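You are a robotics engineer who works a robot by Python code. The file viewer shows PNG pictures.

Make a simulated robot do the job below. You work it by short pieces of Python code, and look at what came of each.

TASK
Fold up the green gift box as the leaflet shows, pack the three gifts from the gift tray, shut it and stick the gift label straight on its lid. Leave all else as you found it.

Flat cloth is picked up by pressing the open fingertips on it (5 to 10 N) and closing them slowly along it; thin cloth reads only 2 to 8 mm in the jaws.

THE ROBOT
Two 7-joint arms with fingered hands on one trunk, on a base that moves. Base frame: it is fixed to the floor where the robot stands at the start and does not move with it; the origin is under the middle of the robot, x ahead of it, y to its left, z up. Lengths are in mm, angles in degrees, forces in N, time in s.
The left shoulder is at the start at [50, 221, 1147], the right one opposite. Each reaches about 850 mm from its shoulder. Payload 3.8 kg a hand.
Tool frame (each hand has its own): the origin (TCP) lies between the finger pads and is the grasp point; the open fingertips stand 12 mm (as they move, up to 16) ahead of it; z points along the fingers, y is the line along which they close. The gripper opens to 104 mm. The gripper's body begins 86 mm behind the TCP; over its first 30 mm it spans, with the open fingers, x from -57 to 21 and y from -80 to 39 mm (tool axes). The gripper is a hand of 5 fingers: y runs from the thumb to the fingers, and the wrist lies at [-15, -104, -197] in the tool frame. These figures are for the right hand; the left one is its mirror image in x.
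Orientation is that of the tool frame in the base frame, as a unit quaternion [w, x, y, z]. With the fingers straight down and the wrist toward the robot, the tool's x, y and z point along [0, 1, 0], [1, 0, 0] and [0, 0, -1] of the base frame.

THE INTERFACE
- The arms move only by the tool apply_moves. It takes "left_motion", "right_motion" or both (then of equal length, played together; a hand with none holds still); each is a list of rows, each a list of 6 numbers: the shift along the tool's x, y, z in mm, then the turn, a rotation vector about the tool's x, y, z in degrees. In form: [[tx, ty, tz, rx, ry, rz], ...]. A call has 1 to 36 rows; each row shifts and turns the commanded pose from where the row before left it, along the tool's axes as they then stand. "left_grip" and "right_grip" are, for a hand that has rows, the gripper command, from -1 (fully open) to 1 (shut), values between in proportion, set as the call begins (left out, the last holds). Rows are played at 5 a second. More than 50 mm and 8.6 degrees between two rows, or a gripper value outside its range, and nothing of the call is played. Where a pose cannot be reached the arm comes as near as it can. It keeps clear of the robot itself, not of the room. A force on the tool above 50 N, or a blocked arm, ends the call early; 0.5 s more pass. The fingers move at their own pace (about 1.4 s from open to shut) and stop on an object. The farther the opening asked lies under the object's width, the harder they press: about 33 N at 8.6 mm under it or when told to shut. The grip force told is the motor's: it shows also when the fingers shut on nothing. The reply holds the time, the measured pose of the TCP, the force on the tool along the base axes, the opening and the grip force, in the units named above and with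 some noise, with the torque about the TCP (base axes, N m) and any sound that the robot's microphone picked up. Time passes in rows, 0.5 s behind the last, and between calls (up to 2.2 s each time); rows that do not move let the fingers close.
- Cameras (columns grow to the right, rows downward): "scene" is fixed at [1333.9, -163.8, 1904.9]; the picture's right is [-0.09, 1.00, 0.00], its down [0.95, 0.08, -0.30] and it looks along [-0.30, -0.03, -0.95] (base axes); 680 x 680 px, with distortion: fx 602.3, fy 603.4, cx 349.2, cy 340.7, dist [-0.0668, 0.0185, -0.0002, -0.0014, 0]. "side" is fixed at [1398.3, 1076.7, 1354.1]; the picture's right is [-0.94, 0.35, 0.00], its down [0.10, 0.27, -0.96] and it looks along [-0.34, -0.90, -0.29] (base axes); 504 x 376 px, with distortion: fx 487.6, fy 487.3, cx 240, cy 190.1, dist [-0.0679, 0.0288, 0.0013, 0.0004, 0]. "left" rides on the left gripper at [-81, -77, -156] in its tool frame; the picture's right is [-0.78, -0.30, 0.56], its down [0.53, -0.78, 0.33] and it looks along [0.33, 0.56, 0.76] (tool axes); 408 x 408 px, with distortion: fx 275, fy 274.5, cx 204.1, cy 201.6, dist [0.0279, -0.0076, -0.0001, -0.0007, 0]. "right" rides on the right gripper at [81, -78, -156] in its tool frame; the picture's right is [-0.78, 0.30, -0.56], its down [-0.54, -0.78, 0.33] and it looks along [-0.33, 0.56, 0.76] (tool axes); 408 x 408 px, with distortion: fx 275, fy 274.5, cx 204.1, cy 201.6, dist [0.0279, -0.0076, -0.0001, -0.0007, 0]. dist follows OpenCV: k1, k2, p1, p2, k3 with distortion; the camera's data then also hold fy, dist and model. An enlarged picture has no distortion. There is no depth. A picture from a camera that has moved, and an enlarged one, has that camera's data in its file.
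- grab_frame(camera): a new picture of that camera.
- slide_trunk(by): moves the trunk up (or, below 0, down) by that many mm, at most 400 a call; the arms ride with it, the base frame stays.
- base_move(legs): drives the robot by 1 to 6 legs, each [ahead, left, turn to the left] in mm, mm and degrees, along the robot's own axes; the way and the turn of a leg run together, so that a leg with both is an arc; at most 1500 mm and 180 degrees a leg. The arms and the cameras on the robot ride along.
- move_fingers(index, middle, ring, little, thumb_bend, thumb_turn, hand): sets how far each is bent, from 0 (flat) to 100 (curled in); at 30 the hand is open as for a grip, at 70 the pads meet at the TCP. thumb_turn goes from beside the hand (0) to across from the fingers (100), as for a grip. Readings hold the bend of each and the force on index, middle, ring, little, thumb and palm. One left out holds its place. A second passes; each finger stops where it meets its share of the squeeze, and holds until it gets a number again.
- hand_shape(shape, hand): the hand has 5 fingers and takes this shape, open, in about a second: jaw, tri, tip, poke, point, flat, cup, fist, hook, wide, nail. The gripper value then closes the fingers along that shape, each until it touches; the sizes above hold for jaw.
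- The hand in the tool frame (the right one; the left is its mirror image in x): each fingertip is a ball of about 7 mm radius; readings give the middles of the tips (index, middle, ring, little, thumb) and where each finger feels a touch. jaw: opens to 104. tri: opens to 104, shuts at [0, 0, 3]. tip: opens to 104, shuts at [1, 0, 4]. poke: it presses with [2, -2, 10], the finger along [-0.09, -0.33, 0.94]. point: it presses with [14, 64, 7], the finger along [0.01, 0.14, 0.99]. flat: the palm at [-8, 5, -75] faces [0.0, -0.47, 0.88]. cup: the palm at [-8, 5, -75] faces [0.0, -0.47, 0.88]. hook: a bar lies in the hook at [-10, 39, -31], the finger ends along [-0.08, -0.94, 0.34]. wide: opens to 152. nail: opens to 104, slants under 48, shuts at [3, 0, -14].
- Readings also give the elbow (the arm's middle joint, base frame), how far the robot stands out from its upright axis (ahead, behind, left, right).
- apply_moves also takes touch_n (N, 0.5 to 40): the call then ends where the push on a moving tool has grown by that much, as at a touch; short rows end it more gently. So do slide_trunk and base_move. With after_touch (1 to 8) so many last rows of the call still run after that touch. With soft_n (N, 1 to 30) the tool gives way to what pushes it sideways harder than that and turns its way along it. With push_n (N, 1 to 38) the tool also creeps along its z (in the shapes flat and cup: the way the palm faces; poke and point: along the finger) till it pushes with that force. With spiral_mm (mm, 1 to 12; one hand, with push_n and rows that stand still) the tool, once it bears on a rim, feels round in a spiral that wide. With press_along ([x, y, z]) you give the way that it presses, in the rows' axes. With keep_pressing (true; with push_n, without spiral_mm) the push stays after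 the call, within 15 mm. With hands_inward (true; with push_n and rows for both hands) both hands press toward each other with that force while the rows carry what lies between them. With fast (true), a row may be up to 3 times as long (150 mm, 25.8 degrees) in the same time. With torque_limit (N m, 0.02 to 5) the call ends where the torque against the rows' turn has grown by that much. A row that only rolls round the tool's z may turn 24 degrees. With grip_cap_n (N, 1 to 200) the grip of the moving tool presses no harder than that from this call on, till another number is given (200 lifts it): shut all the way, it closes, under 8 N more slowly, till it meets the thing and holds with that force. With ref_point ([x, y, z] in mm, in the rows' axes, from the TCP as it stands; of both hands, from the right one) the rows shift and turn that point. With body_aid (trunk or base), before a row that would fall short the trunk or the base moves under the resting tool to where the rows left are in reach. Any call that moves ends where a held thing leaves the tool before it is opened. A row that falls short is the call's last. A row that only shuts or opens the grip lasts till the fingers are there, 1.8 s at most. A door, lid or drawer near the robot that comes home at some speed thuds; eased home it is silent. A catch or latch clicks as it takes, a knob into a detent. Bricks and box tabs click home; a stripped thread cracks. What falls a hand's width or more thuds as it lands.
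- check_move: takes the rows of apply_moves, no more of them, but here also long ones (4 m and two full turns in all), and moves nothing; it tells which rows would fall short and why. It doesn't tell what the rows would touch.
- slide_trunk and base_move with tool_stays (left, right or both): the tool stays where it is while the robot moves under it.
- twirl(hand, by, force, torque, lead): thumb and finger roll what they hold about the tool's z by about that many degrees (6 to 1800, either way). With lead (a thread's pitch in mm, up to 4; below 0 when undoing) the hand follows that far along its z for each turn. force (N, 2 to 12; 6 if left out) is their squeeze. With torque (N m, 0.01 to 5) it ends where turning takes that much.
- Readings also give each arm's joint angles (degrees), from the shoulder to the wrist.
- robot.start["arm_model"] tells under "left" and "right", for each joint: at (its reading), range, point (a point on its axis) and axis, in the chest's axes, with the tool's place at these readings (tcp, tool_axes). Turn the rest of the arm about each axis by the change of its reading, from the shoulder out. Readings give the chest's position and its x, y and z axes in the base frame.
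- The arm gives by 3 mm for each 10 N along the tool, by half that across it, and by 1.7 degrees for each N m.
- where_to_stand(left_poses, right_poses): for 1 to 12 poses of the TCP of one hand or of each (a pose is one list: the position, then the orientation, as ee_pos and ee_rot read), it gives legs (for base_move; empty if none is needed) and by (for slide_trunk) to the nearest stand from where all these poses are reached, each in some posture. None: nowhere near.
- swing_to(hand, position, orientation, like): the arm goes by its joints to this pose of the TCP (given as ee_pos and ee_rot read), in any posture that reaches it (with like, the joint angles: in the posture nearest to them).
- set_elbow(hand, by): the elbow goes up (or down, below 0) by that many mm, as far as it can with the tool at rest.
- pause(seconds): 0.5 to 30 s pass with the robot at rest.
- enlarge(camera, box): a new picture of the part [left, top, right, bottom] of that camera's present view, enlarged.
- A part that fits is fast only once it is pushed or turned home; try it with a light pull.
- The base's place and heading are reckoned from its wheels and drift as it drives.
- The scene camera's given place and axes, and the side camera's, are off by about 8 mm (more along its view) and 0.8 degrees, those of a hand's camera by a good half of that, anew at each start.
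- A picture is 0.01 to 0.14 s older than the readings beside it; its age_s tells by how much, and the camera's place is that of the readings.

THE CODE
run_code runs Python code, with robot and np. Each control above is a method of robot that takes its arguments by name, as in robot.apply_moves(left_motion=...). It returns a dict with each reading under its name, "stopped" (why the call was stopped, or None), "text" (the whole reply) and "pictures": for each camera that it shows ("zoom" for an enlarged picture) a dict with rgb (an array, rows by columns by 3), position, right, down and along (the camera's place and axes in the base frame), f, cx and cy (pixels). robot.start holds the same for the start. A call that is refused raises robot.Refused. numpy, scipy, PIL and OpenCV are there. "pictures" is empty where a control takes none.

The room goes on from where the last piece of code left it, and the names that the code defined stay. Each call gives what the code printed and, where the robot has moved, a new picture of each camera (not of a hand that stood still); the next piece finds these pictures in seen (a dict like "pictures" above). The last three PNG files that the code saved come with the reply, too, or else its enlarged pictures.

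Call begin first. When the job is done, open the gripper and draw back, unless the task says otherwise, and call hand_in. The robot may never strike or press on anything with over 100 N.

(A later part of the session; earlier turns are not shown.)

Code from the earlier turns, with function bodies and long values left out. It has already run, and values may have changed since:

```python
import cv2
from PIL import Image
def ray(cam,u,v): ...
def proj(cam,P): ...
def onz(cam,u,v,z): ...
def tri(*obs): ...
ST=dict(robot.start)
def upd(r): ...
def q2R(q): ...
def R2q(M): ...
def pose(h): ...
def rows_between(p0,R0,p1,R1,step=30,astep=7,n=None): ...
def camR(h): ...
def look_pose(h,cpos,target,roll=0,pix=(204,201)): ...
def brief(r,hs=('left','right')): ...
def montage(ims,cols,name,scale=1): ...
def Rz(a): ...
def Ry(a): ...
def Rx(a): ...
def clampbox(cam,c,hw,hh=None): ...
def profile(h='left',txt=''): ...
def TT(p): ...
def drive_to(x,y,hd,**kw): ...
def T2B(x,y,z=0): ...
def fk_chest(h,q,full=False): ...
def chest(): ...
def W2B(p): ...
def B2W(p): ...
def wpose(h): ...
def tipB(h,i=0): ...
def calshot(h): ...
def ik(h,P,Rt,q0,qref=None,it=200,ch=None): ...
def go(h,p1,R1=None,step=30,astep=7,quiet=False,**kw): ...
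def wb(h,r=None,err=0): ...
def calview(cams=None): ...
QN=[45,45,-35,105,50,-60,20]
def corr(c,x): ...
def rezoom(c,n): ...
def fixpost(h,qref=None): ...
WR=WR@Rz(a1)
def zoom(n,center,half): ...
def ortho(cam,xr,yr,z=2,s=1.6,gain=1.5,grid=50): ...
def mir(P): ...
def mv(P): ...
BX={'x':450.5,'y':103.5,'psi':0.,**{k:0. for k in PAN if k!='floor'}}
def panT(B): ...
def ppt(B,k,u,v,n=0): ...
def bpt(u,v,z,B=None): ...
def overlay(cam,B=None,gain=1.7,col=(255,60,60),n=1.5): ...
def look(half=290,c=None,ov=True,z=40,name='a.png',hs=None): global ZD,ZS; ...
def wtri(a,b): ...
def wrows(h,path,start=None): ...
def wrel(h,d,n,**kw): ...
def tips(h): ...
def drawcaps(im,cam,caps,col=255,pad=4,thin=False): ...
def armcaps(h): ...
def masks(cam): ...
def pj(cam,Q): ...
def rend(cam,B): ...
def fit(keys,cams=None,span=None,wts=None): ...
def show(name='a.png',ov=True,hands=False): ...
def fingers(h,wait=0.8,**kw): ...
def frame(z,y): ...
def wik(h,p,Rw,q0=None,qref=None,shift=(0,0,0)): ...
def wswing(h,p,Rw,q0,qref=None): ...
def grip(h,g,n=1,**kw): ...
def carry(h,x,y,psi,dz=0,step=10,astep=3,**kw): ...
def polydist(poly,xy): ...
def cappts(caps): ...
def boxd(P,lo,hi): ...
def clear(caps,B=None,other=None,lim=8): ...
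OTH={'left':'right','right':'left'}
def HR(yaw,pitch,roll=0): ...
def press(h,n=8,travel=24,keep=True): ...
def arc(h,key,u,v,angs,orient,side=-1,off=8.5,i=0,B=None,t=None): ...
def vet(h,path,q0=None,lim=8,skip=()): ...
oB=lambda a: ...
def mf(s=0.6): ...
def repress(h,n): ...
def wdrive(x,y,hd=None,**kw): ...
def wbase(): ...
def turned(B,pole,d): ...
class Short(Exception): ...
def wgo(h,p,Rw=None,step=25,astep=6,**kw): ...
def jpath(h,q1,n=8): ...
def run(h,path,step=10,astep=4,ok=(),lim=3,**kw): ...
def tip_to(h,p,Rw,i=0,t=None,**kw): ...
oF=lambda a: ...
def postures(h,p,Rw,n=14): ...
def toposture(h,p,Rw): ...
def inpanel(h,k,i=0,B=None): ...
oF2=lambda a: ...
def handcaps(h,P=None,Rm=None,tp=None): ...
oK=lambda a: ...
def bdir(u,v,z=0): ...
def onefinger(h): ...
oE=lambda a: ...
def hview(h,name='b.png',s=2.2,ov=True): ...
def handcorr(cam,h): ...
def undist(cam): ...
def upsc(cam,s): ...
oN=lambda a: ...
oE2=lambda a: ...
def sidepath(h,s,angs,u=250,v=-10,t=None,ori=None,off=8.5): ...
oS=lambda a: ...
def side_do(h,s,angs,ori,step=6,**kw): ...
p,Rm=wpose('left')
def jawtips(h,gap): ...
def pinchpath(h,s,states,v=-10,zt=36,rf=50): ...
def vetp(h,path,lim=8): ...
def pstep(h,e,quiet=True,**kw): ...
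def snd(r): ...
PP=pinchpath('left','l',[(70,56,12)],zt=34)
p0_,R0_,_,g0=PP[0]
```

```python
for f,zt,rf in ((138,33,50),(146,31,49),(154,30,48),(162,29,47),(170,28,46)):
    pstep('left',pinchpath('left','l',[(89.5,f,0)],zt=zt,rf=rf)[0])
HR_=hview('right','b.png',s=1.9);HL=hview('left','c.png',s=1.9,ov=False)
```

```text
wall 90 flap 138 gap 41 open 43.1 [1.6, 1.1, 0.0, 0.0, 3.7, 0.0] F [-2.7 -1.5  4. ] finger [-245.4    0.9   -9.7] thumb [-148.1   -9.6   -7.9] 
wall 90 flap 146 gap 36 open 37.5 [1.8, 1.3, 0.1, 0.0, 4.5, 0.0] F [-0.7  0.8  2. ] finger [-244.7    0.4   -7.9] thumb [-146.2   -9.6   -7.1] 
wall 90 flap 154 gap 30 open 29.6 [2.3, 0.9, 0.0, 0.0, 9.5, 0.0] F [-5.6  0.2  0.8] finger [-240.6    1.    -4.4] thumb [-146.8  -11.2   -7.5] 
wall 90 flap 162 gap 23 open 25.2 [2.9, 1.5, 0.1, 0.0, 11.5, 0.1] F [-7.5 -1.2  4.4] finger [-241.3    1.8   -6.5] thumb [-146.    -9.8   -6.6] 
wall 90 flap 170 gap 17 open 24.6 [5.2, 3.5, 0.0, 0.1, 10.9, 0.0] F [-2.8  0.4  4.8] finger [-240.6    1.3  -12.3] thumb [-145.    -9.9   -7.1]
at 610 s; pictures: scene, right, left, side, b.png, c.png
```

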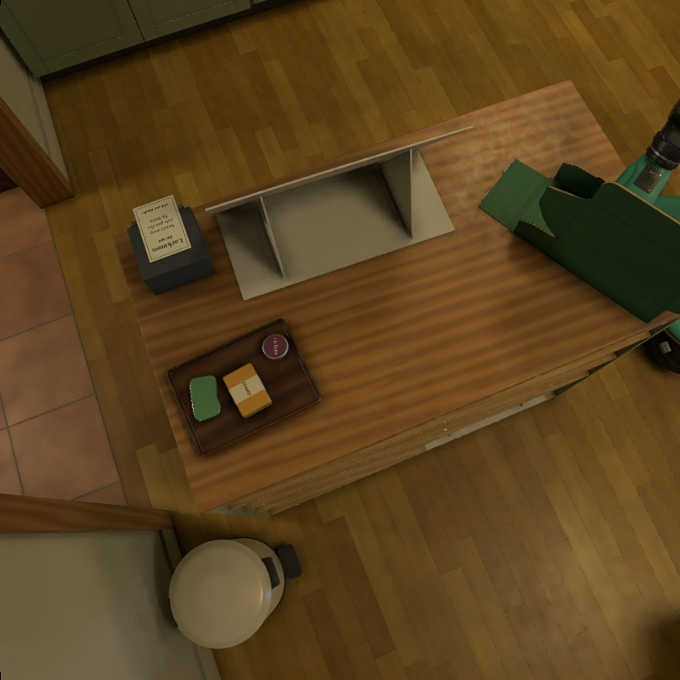

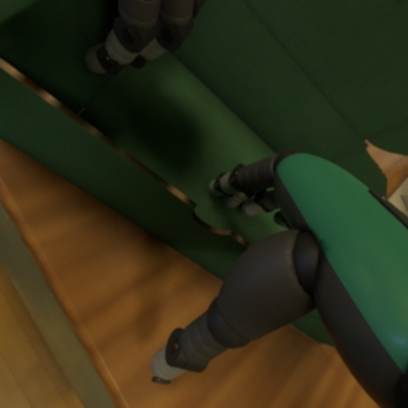

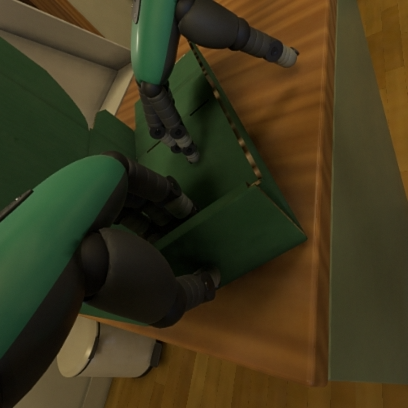

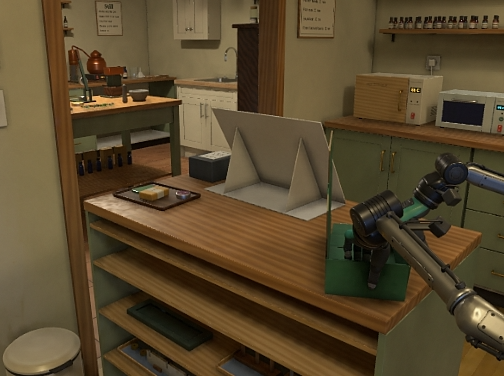

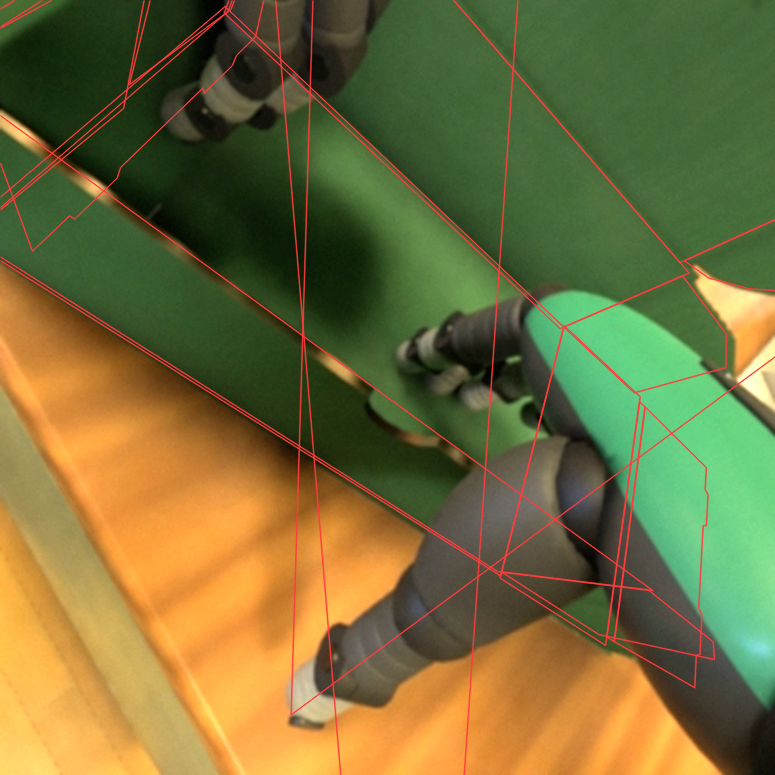

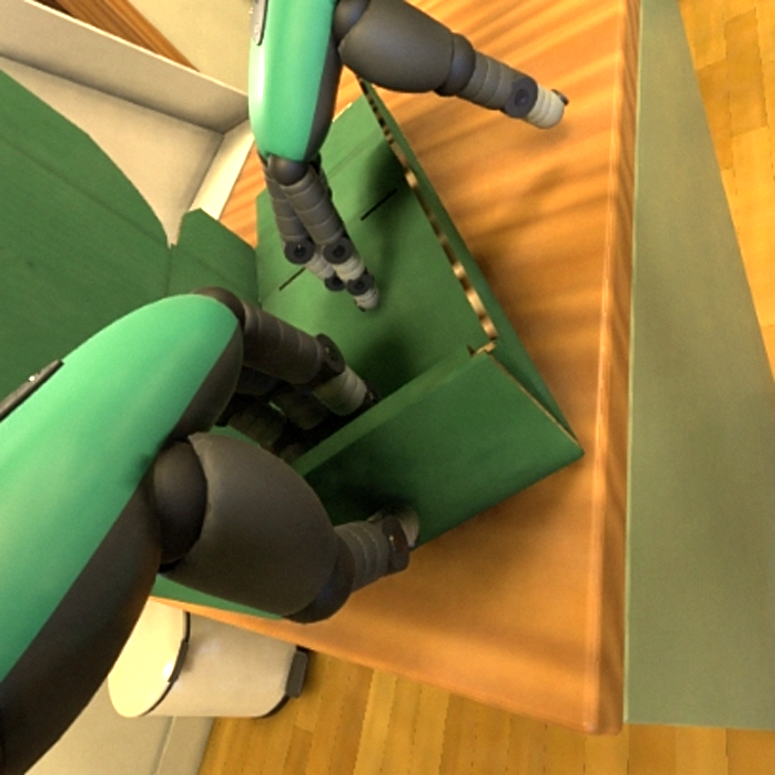

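```python
def hzoom(h,box,gain=3.0,ov=False,gamma=0.7):
    cam=handcorr(robot.enlarge(camera=h,box=box)['pictures']['zoom'],h)
    im=np.clip(255*(cam['rgb']/255.*gain*0.6)**gamma,0,255).astype(np.uint8)
    if ov: im=overlay(dict(cam,rgb=im),gain=1)
    return im,cam
a,ca=hzoom('right',[0,0,200,200]);b,cb=hzoom('right',[30,50,130,150]);c,cc=hzoom('left',[190,140,310,260],gain=2)
montage([a,b,c],3,'a.png',1.3)
print(ST['text'])
```

```text
time: 609.5
left_ee_pos: [870.3, 401.5, 916.4]
left_ee_rot: [0.07, 0.958, -0.276, -0.016]
left_ft_force: [1.8, 2.2, 4.8]
left_wrist_torque: [0.0, -0.04, 0.0]
left_opening: 24.6
left_finger_force: 14.1
left_shape: jaw
left_bend: [63.0, 63.0, 60.0, 63.0, 61.0, 100.0]
left_finger forces: [5.2, 3.5, 0.0, 0.1, 10.9, 0.0]
left_fingertips: [[-5.9, 17.4, 2.7], [11.2, 17.1, 3.5], [27.0, 22.2, -0.5], [43.1, 18.1, -11.6], [-0.2, -15.9, 1.7]]
left_touch: [[-5.1, 13.2, 3.3], [10.9, 13.3, 4.3], -, -, [0.3, -10.8, 3.0]]
left_joint angles: [56.2, 32.8, -37.1, 79.9, 75.2, -68.5, -34.5]
left_elbow: [921.5, 823.6, 1018.1]
right_ee_pos: [743.6, 317.2, 899.7]
right_ee_rot: [-0.027, 0.868, 0.495, -0.033]
right_ft_force: [1.1, -0.6, 17.3]
right_still pressing with: 14
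right_wrist_torque: [-0.63, -0.79, -0.01]
right_opening: 109.9
right_finger_force: 8.7
right_shape: fingers
right_bend: [30.0, 31.0, 30.0, 32.0, 26.0, 97.0]
right_finger forces: [0.0, 17.3, 0.0, 0.0, 0.1, 0.0]
right_fingertips: [[6.2, 58.0, 3.0], [-10.9, 57.8, 5.1], [-28.1, 59.8, -0.6], [-46.8, 55.6, -17.5], [1.3, -66.4, -0.9]]
right_touch: [-, [-7.3, 61.6, 11.6], -, -, -]
right_joint angles: [63.5, 11.3, -45.5, 70.7, 40.3, -75.5, 4.7]
right_elbow: [385.2, 507.2, 1025.4]
left joints allow a turn about the tool's z of: [60.0, -130.0]
trunk travel left (down, up): [-244.0, 213.0]
robot x, y, heading: [482.4, 888.4, -63.7]
stands out: [710.0, 350.0, 443.0, 359.0]
chest position: [485.9, 886.5, 1172.4]
chest axes: [[0.4388, -0.891, -0.1166], [0.8971, 0.4419, -0.0004], [0.0519, -0.1044, 0.9932]]
at 610 s; pictures: a.png
```

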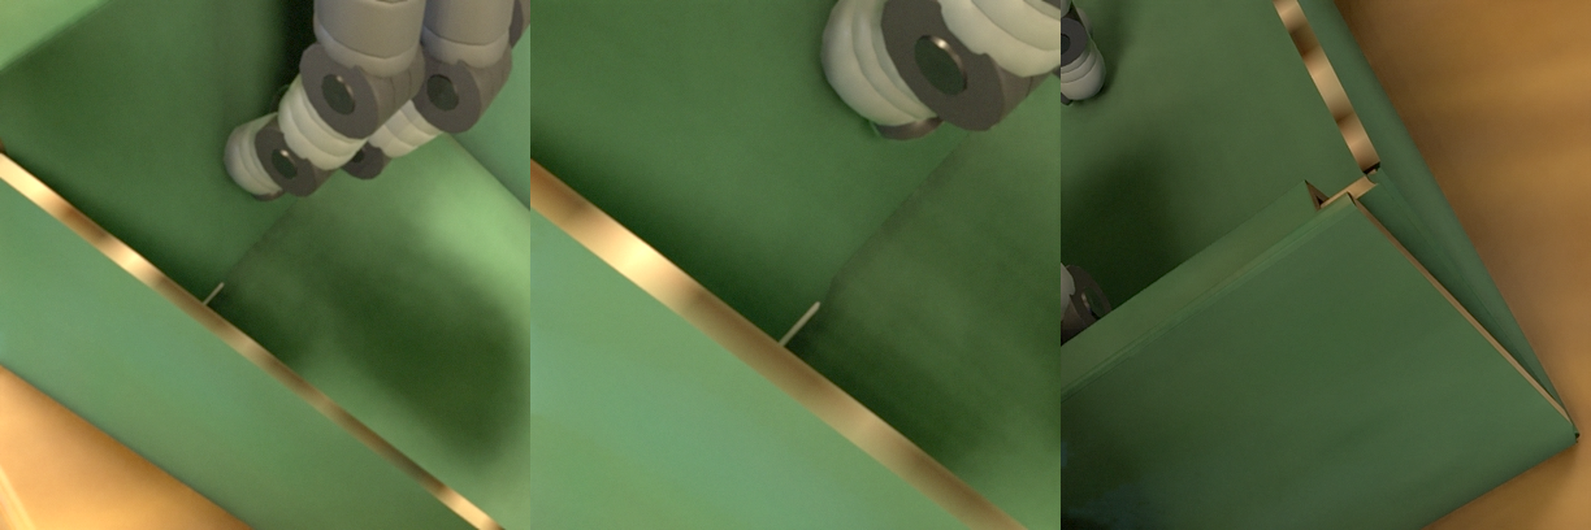

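```python
def onplane(cam,px,axis,val):
    "intersect pixel ray with box-frame plane (axis 0:u,1:v,2:z)"
    o,d=ray(cam,*px);Rb=Rz(BX['psi']);o=Rb.T@(B2W(o)-[BX['x'],BX['y'],0]);d=Rb.T@WR.T@d
    return o+d*(val-o[axis])/d[axis]
def toB(p): return Rz(BX['psi']).T@(np.array(p)-[BX['x'],BX['y'],0])
print('tab end',onplane(cb,((817-530)/1.3,303/1.3),1,-27.5))
for nm,px,v in (('strip inner corner',(1306,181),-71.5),('strip/wall corner',(1322,207),-71.5),('wall top corner',(1351,197),-75.5),('front wall top',(1378,170),-77),('bottom',(1578,437),-75.5)):
    print(nm,onplane(cc,((px[0]-1060)/1.3,px[1]/1.3),1,v))
print([toB(t) for t in tips('left')])
a,ca=hzoom('left',[225,165,285,205],gain=2.2);b,_=hzoom('left',[225,165,285,205],gain=2.2,ov=True)
montage([a,b],2,'a.png',1.8)
```

```text
tab end [-81.1 -27.5   6.3]
strip inner corner [-114.5  -71.5   81.3]
strip/wall corner [-117.6  -71.5   79.8]
wall top corner [-121.7  -75.5   83.1]
front wall top [-108.8  -77.    69.9]
bottom [-125.7  -75.5   21.6]
[array([-88.3, -15.8,  36.2]), array([-88.4,   1.3,  35.5]), array([-83.8,  17. ,  40.3]), array([-89.3,  33.1,  50.8]), array([-121.3,   -9.9,   32.4])]
at 610 s; pictures: a.png
```

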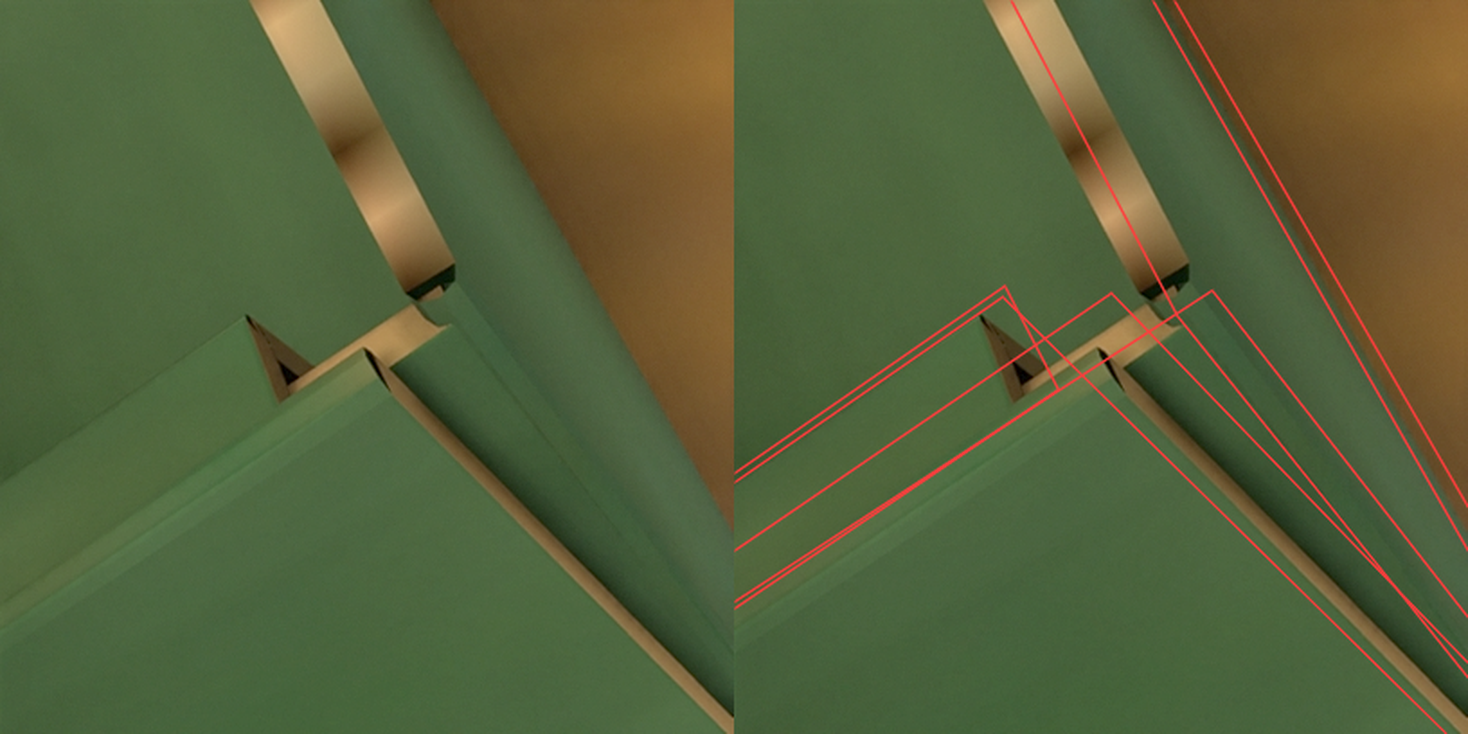

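```python
r=pstep('left',pinchpath('left','l',[(89.5,174,0)],zt=27,rf=49)[0],grip_cap_n=22)
r=upd(robot.pause(seconds=1));snd(r);print(r['left_opening'],r['left_finger forces'],r['left_finger_force'],[toB(t) for t in tips('left')][::4])
a,ca=hzoom('right',[0,0,200,200]);b,cb=hzoom('right',[10,30,110,130]);c,cc=hzoom('left',[190,140,310,260],gain=2)
montage([a,b,c],3,'a.png',1.3)
```

```text
left W [ 65.9 212.7  36.5] F [ 2.  -0.6  9.8] ff [12.0, 8.2, 0.5, 0.0, 16.9, 0.0] q [60, 31, -40, 78, 73, -72, -32]  ERR 5
wall 90 flap 174 gap 14 open 21.7 [12.0, 8.2, 0.5, 0.0, 16.9, 0.0] F [1.6 1.4 9.8] finger [-239.5    0.6  -14.3] thumb [-145.7  -10.6   -6.6] 
21.5 [12.1, 8.0, 1.5, 0.0, 18.0, 0.0] 21.9 [array([-88.3, -16. ,  34.8]), array([-121. ,  -10.6,   33.1])]
at 611 s; pictures: scene, right, left, side, a.png
```

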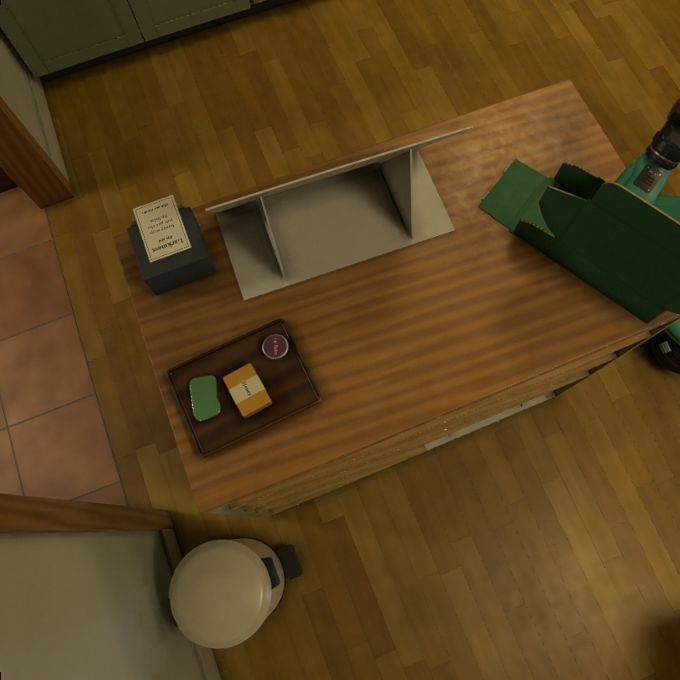

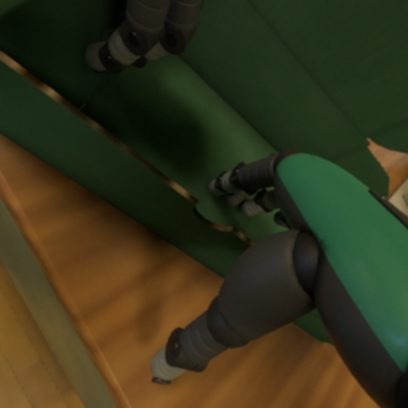

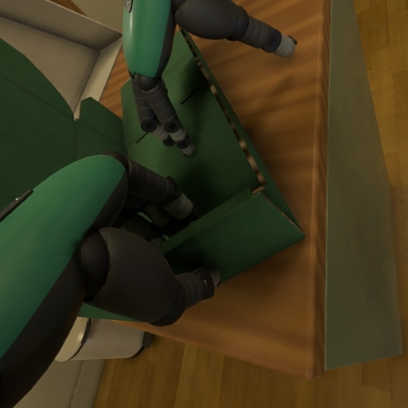

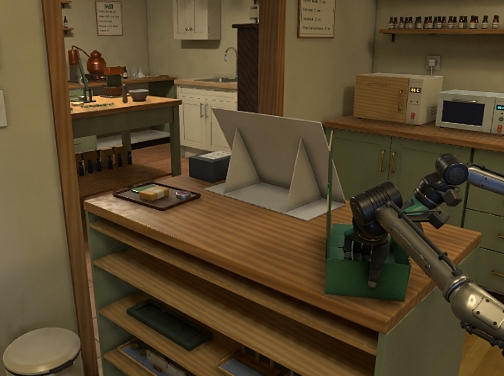

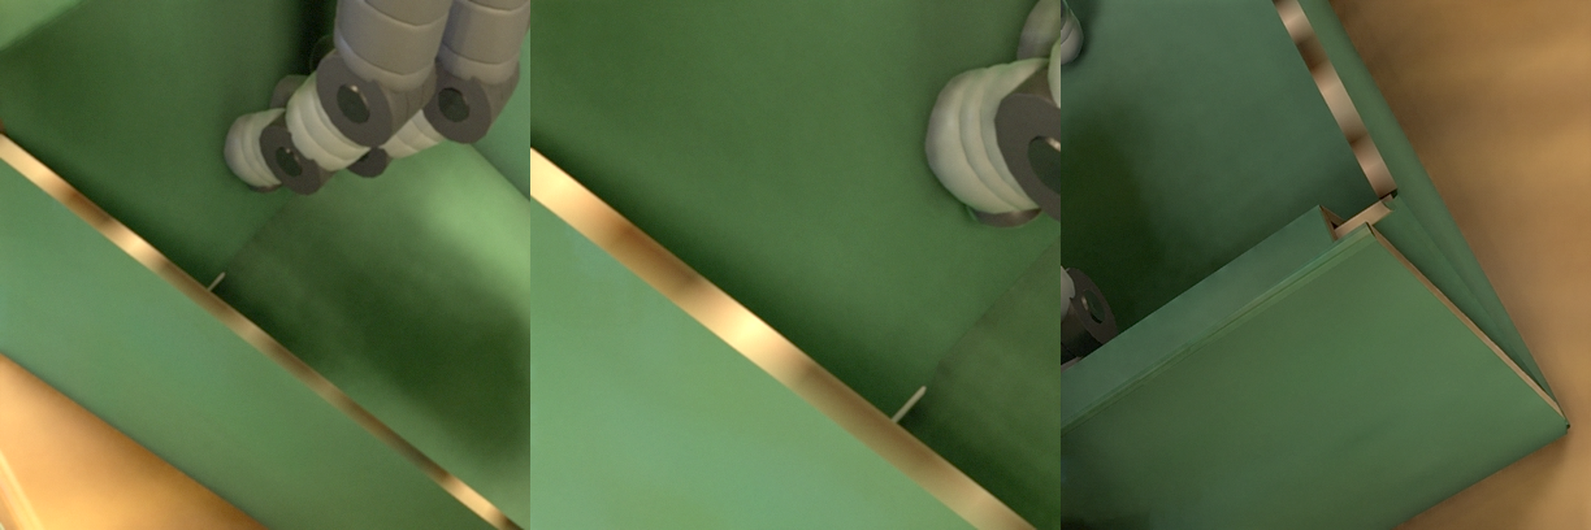

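```python
r=wrel('left',[0,0,3],3);r=upd(robot.pause(seconds=.6));print(WR.T@np.array(r['left_mean force']),r['left_opening'],r['left_finger forces'])
a,ca=hzoom('left',[225,165,293,215],gain=2.2)
Image.fromarray(a).resize((1224,1224),Image.LANCZOS).save('a.png')
P0=bpt(-113,-71.5,78)
for d in ((1,0,0),(0,1,0),(0,0,1)): print(d,3*(proj(ca,W2B(P0+bdir(*d)))[0]-proj(ca,W2B(P0))[0]))
print(3*proj(ca,W2B(P0))[0],toB(B2W(ca['position'])))
```

```text
left W [ 65.7 213.1  36.6] F [-0.   0.4  8.2] ff [11.2, 7.2, 1.0, 0.0, 17.7, 0.1] q [60, 31, -40, 78, 73, -73, -32]  
[0.6 0.3 6.7] 20.7 [10.9, 7.0, 1.0, 0.0, 16.4, 0.0]
(1, 0, 0) [-12.8 -26.5]
(0, 1, 0) [-30.3  19.9]
(0, 0, 1) [-16.8 -15.3]
[389.4 589.4] [-194.   -97.   186.5]
at 613 s; pictures: scene, right, side, a.png
```

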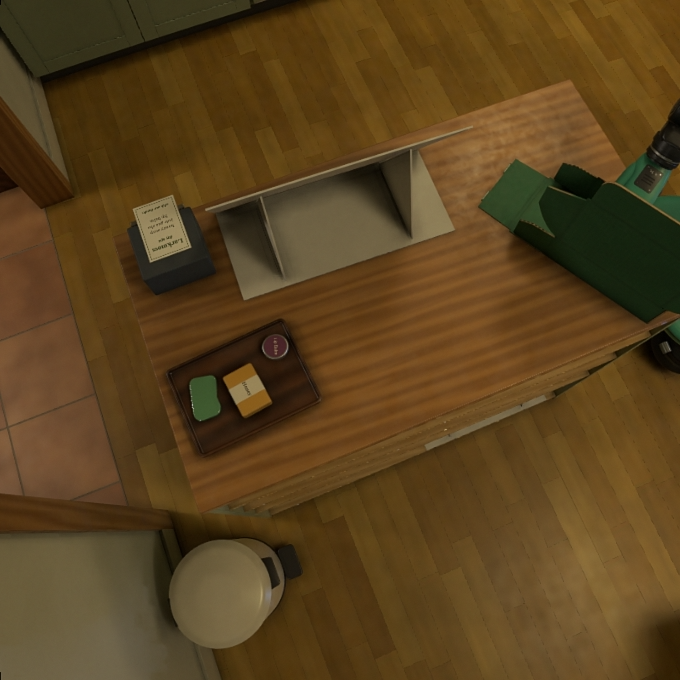

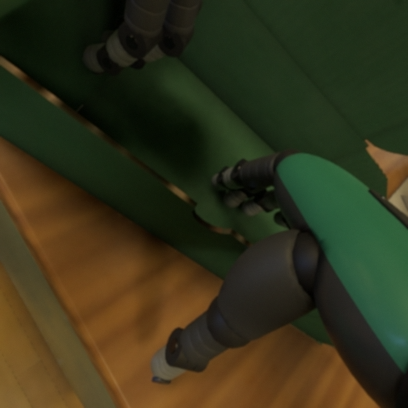

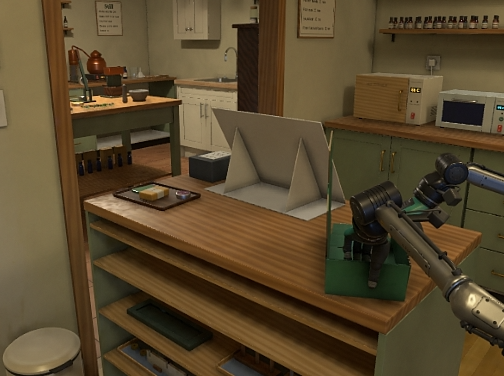

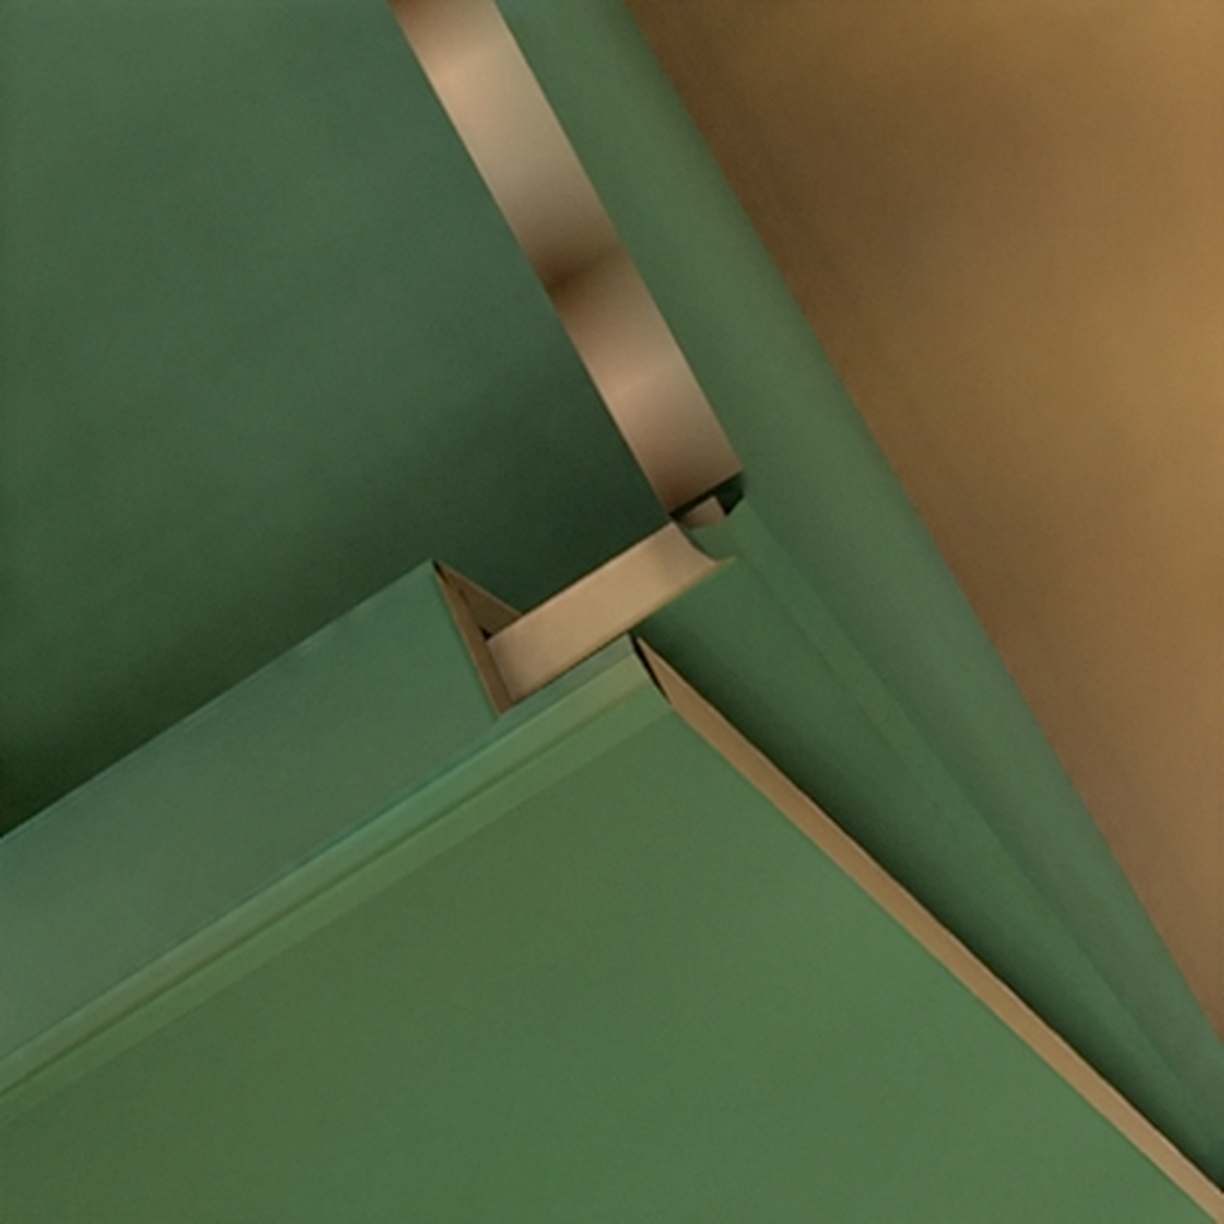

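```python
r=robot.pause(seconds=0.5); upd(r)
print(r['text'])
import inspect
print(BX)
```

```text
time: 613.7
left_ee_pos: [870.2, 401.6, 917.2]
left_ee_rot: [0.027, 0.962, -0.272, -0.01]
left_ft_force: [0.8, 0.8, 7.2]
left_mean force: [-0.04, -0.48, 6.51]
left_wrist_torque: [-0.16, 0.07, -0.04]
left_opening: 20.8
left_finger_force: 22.1
left_shape: jaw
left_bend: [64.0, 64.0, 64.0, 65.0, 63.0, 100.0]
left_finger forces: [10.7, 6.6, 1.4, 0.0, 17.2, 0.1]
left_fingertips: [[-5.6, 16.4, 3.5], [10.7, 16.2, 2.2], [27.3, 17.1, -1.7], [43.6, 16.0, -11.7], [-0.4, -15.3, 2.4]]
left_touch: [[-5.5, 11.9, 4.2], [11.3, 11.5, 3.9], [26.9, 11.2, -0.1], -, [-0.3, -10.3, 2.2]]
left_joint angles: [59.7, 31.3, -39.6, 77.6, 72.8, -72.7, -31.7]
left_elbow: [920.6, 807.6, 1029.3]
right_ee_pos: [743.2, 317.7, 898.9]
right_ee_rot: [-0.03, 0.867, 0.496, -0.033]
right_ft_force: [0.0, -0.3, 11.1]
right_mean force: [1.31, 0.61, 15.31]
right_still pressing with: 14
right_wrist_torque: [-0.44, -0.6, 0.04]
right_opening: 110.6
right_finger_force: 5.7
right_shape: fingers
right_bend: [30.0, 30.0, 30.0, 32.0, 25.0, 97.0]
right_finger forces: [0.0, 11.5, 0.1, 0.1, 0.0, 0.0]
right_fingertips: [[5.9, 58.9, 2.9], [-11.0, 58.6, 2.8], [-28.1, 59.8, -0.6], [-46.8, 55.6, -17.5], [0.3, -67.3, -1.3]]
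right_touch: [-, [-6.9, 61.4, 10.1], -, -, -]
right_joint angles: [63.4, 11.4, -45.4, 70.7, 40.5, -75.7, 4.5]
right_elbow: [384.0, 509.2, 1025.2]
trunk travel left (down, up): [-244.0, 213.0]
robot x, y, heading: [482.5, 888.6, -63.7]
stands out: [709.0, 350.0, 436.0, 359.0]
chest position: [486.5, 887.0, 1170.8]
chest axes: [[0.4391, -0.8908, -0.1174], [0.8969, 0.4421, -0.0002], [0.052, -0.1052, 0.9931]]
{'x': 127.86241107592593, 'y': 126.34771130120595, 'psi': -59.79999999999999, 'front': 87, 'back': 88.5, 'efr': 0.0, 'efl': 92, 'ebr': 0.0, 'ebl': 88, 'lid': 0.0, 'wr': 0.0, 'wl': 0, 'tuck': 0.0, 'sr': 0.0, 'sl': 89.5, 'tr': 0.0, 'tl': 87.0, 'ir': 0.0, 'il': 87.0}
at 614 s; pictures: scene, right, side
```

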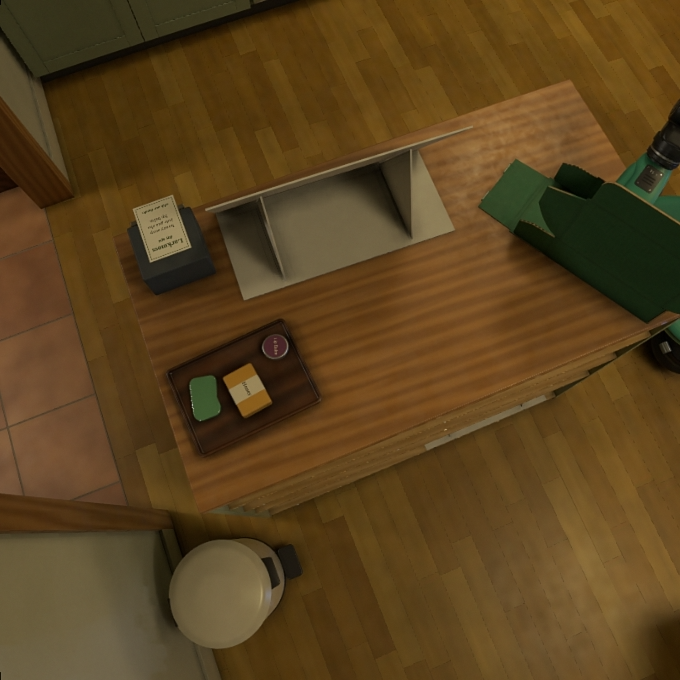

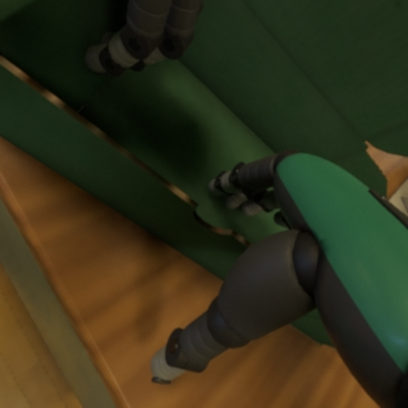

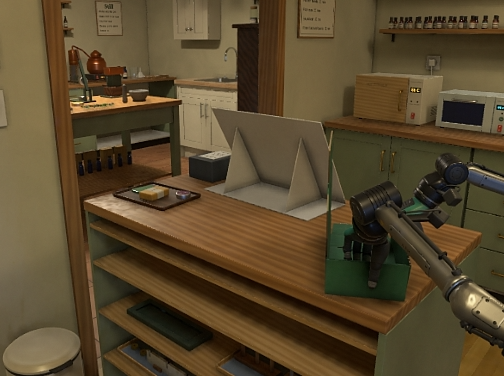

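```python
im,cam=hzoom('right',[20,0,220,170],gain=4)
Image.fromarray(im).save('a.png')
big=hview('left','b.png',2.4,ov=False)
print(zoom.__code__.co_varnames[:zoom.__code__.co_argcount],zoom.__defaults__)
c=robot.enlarge(camera='side',box=[315,215,425,315])['pictures']['zoom']
Image.fromarray(np.clip(255*(c['rgb']/255.*1.8)**0.8,0,255).astype(np.uint8)).save('c.png')
```

```text
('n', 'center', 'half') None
at 614 s; pictures: a.png, b.png, c.png
```

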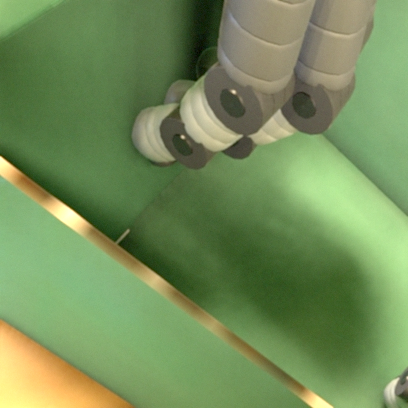

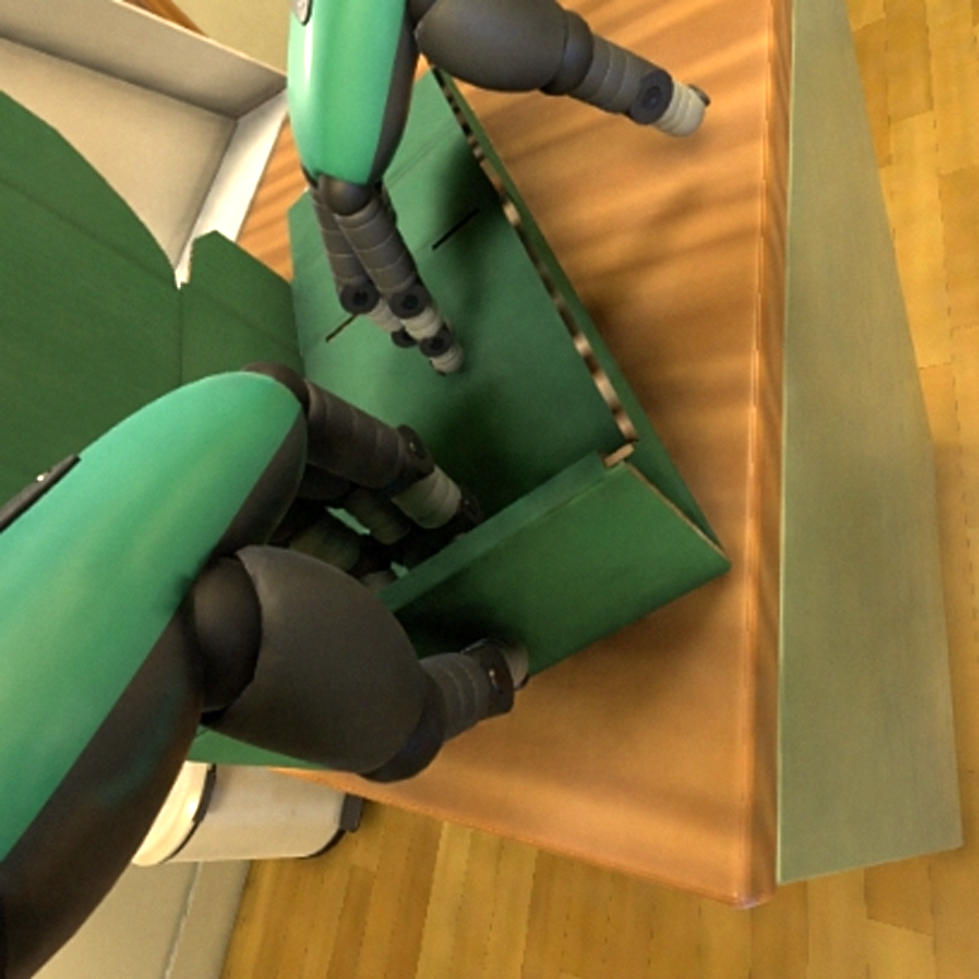

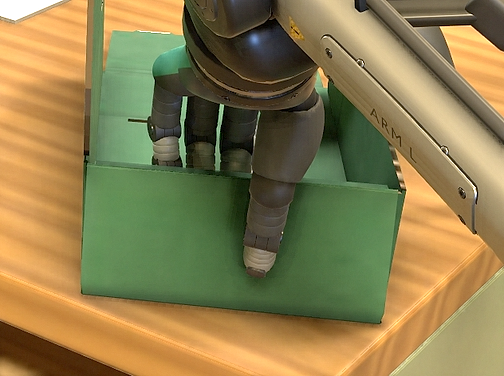

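```python
im,cam=hzoom('left',[222,160,290,228],gain=3.5)
Image.fromarray(cv2.resize(im,None,fx=2.5,fy=2.5,interpolation=cv2.INTER_CUBIC)).save('a.png')
im2,cam2=hzoom('right',[50,80,118,148],gain=6)
Image.fromarray(cv2.resize(im2,None,fx=2,fy=2,interpolation=cv2.INTER_CUBIC)).save('b.png')
```

```text
at 614 s; pictures: a.png, b.png
```

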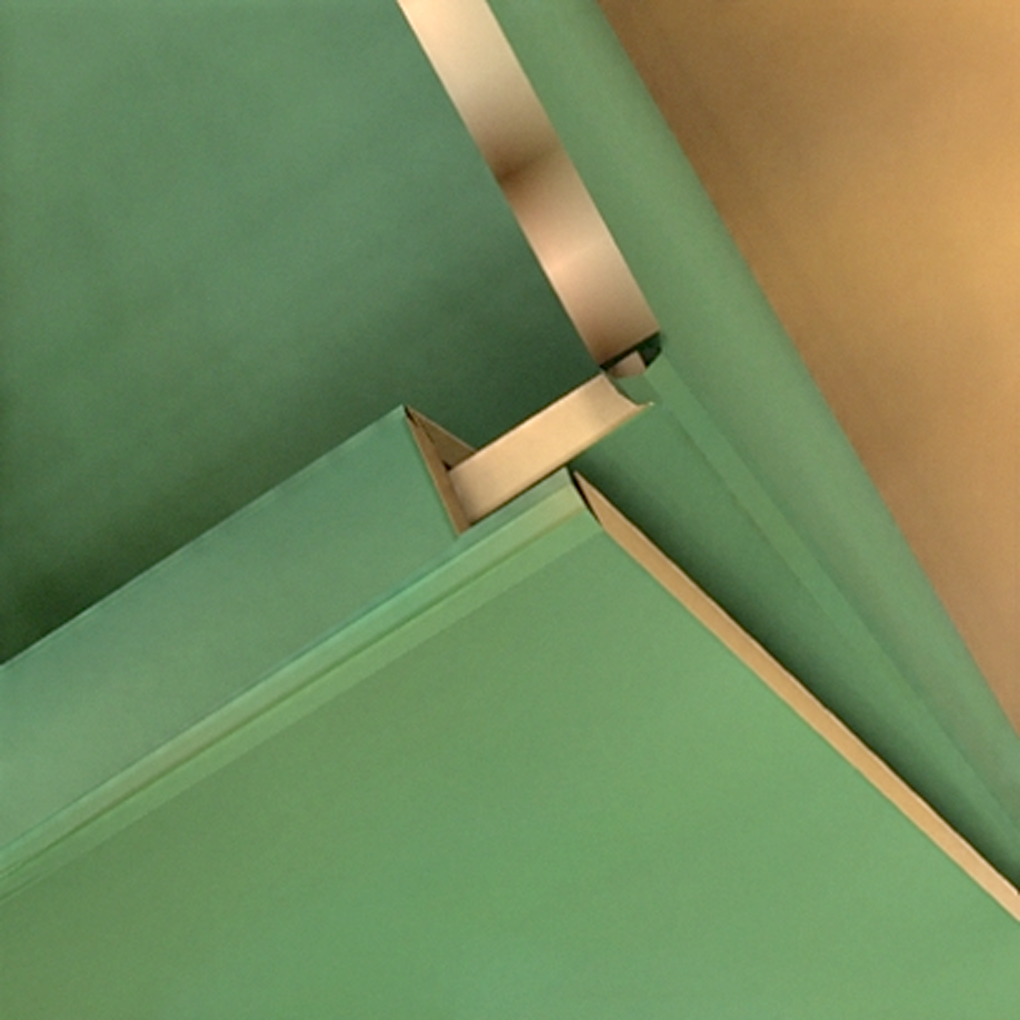

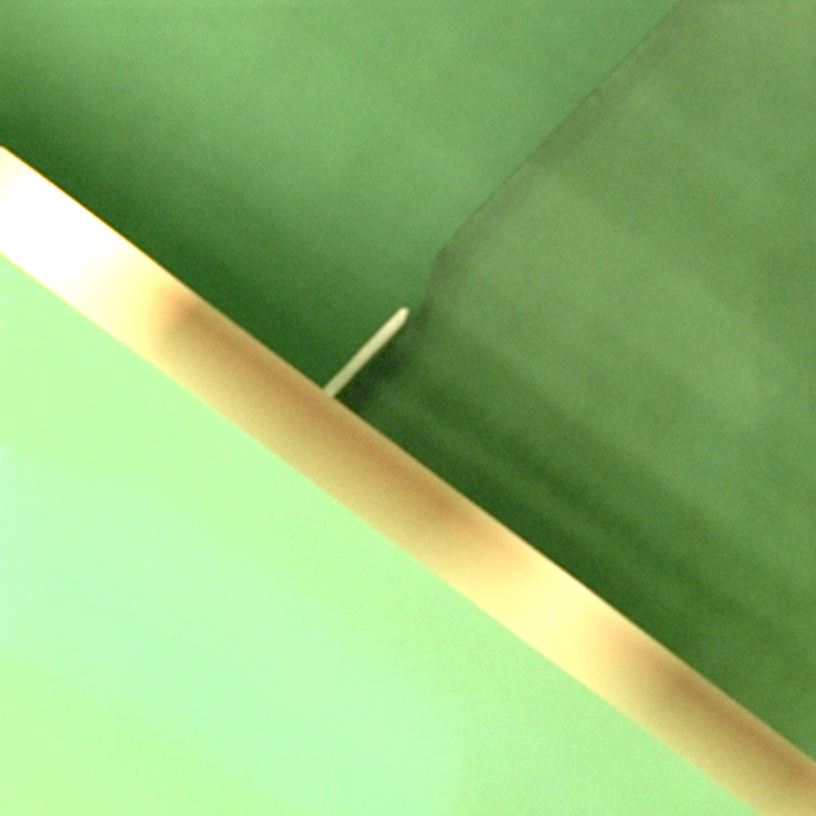

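```python
def rep(r,h='left'):
    print('open',r[h+'_opening'],r[h+'_finger forces'],'F',np.round(Rz(-BX['psi'])@WR.T@np.array(r.get(h+'_mean force',r[h+'_ft_force'])),1),'tips',np.round([toB(t) for t in tips(h)[[0,1,4]]]).tolist());snd(r)
r=wrel('left',[0,0,2.0],2);rep(r)
r=upd(robot.pause(seconds=0.6));rep(r)
# ease the pinch and slide down
r=grip('left',1-32/52,2,grip_cap_n=22);rep(r)
r=wrel('left',[0,0,-19],8,touch_n=12);rep(r)
```

```text
left W [ 65.8 212.9  37.5] F [ 0.8 -0.6  2.6] ff [10.5, 6.3, 1.4, 0.0, 16.0, 0.0] q [60, 31, -40, 78, 73, -73, -32]  
open 20.5 [10.5, 6.3, 1.4, 0.0, 16.0, 0.0] F [1.  0.4 2.6] tips [[-89.0, -16.0, 35.0], [-90.0, 1.0, 36.0], [-121.0, -11.0, 34.0]]
open 20.4 [10.1, 6.2, 1.4, 0.1, 16.3, 0.1] F [-0.  -0.2  4.1] tips [[-89.0, -16.0, 35.0], [-90.0, 1.0, 36.0], [-121.0, -10.0, 34.0]]
left W [ 65.2 213.8  35.9] F [ 0.3 -0.9  0. ] ff [0.7, 0.4, 0.4, 0.0, 0.1, 0.1] q [60, 31, -40, 78, 73, -73, -32]  
   open 32.8 force 0.0
open 32.8 [0.7, 0.4, 0.4, 0.0, 0.1, 0.1] F [1.  0.2 1.6] tips [[-84.0, -15.0, 34.0], [-85.0, 0.0, 34.0], [-129.0, -10.0, 32.0]]
left W [ 66.  211.7  18.2] F [ 2.2 -3.   3.5] ff [2.2, 1.5, 1.3, 0.0, 0.0, 0.1] q [58, 31, -40, 77, 72, -71, -33]  
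open 33.6 [2.2, 1.5, 1.3, 0.0, 0.0, 0.1] F [3.7 0.4 3.5] tips [[-82.0, -15.0, 17.0], [-82.0, -1.0, 18.0], [-127.0, -11.0, 15.0]]
at 619 s; pictures: scene, left, side
```

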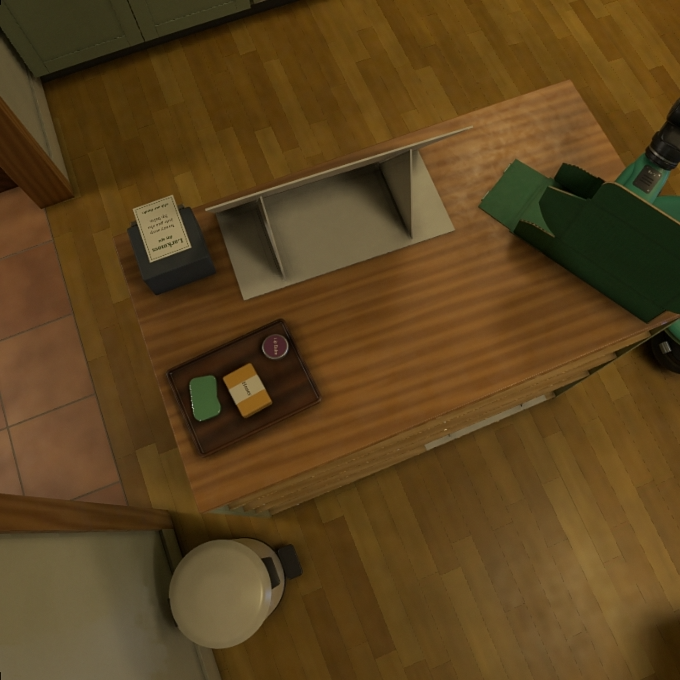

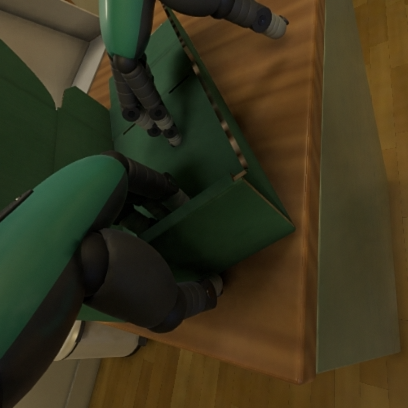

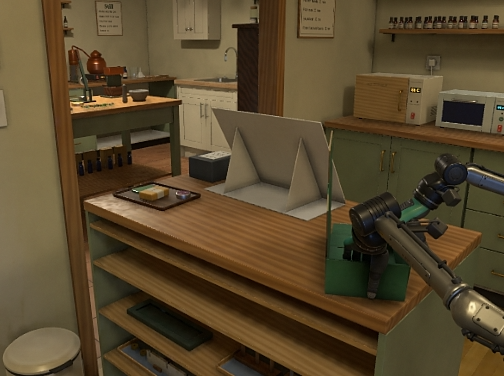

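```python
r=grip('left',1-22/52,3,grip_cap_n=22,soft_n=3);rep(r)
r=grip('left',1-14/52,4,grip_cap_n=22,soft_n=3);rep(r)
```

```text
left W [ 63.4 213.1  18.3] F [-0.6  0.9  1.1] ff [5.9, 2.5, 0.5, 0.0, 9.5, 0.1] q [58, 31, -40, 77, 72, -71, -33]  
   open 24.2 force 10.9
open 24.2 [5.9, 2.5, 0.5, 0.0, 9.5, 0.1] F [-1.3  0.2  1.6] tips [[-87.0, -18.0, 15.0], [-86.0, -0.0, 16.0], [-121.0, -12.0, 16.0]]
left W [ 63.6 215.4  15.5] F [-1.8  3.9  1.2] ff [8.3, 3.6, 1.2, 0.0, 17.8, 0.0] q [58, 31, -40, 77, 72, -71, -33]  
   open 20.4 force 21.9
open 20.4 [8.3, 3.6, 1.2, 0.0, 17.8, 0.0] F [-3.9  0.3  1.2] tips [[-92.0, -16.0, 14.0], [-91.0, 0.0, 13.0], [-121.0, -12.0, 13.0]]
at 622 s; pictures: scene, right, left, side
```

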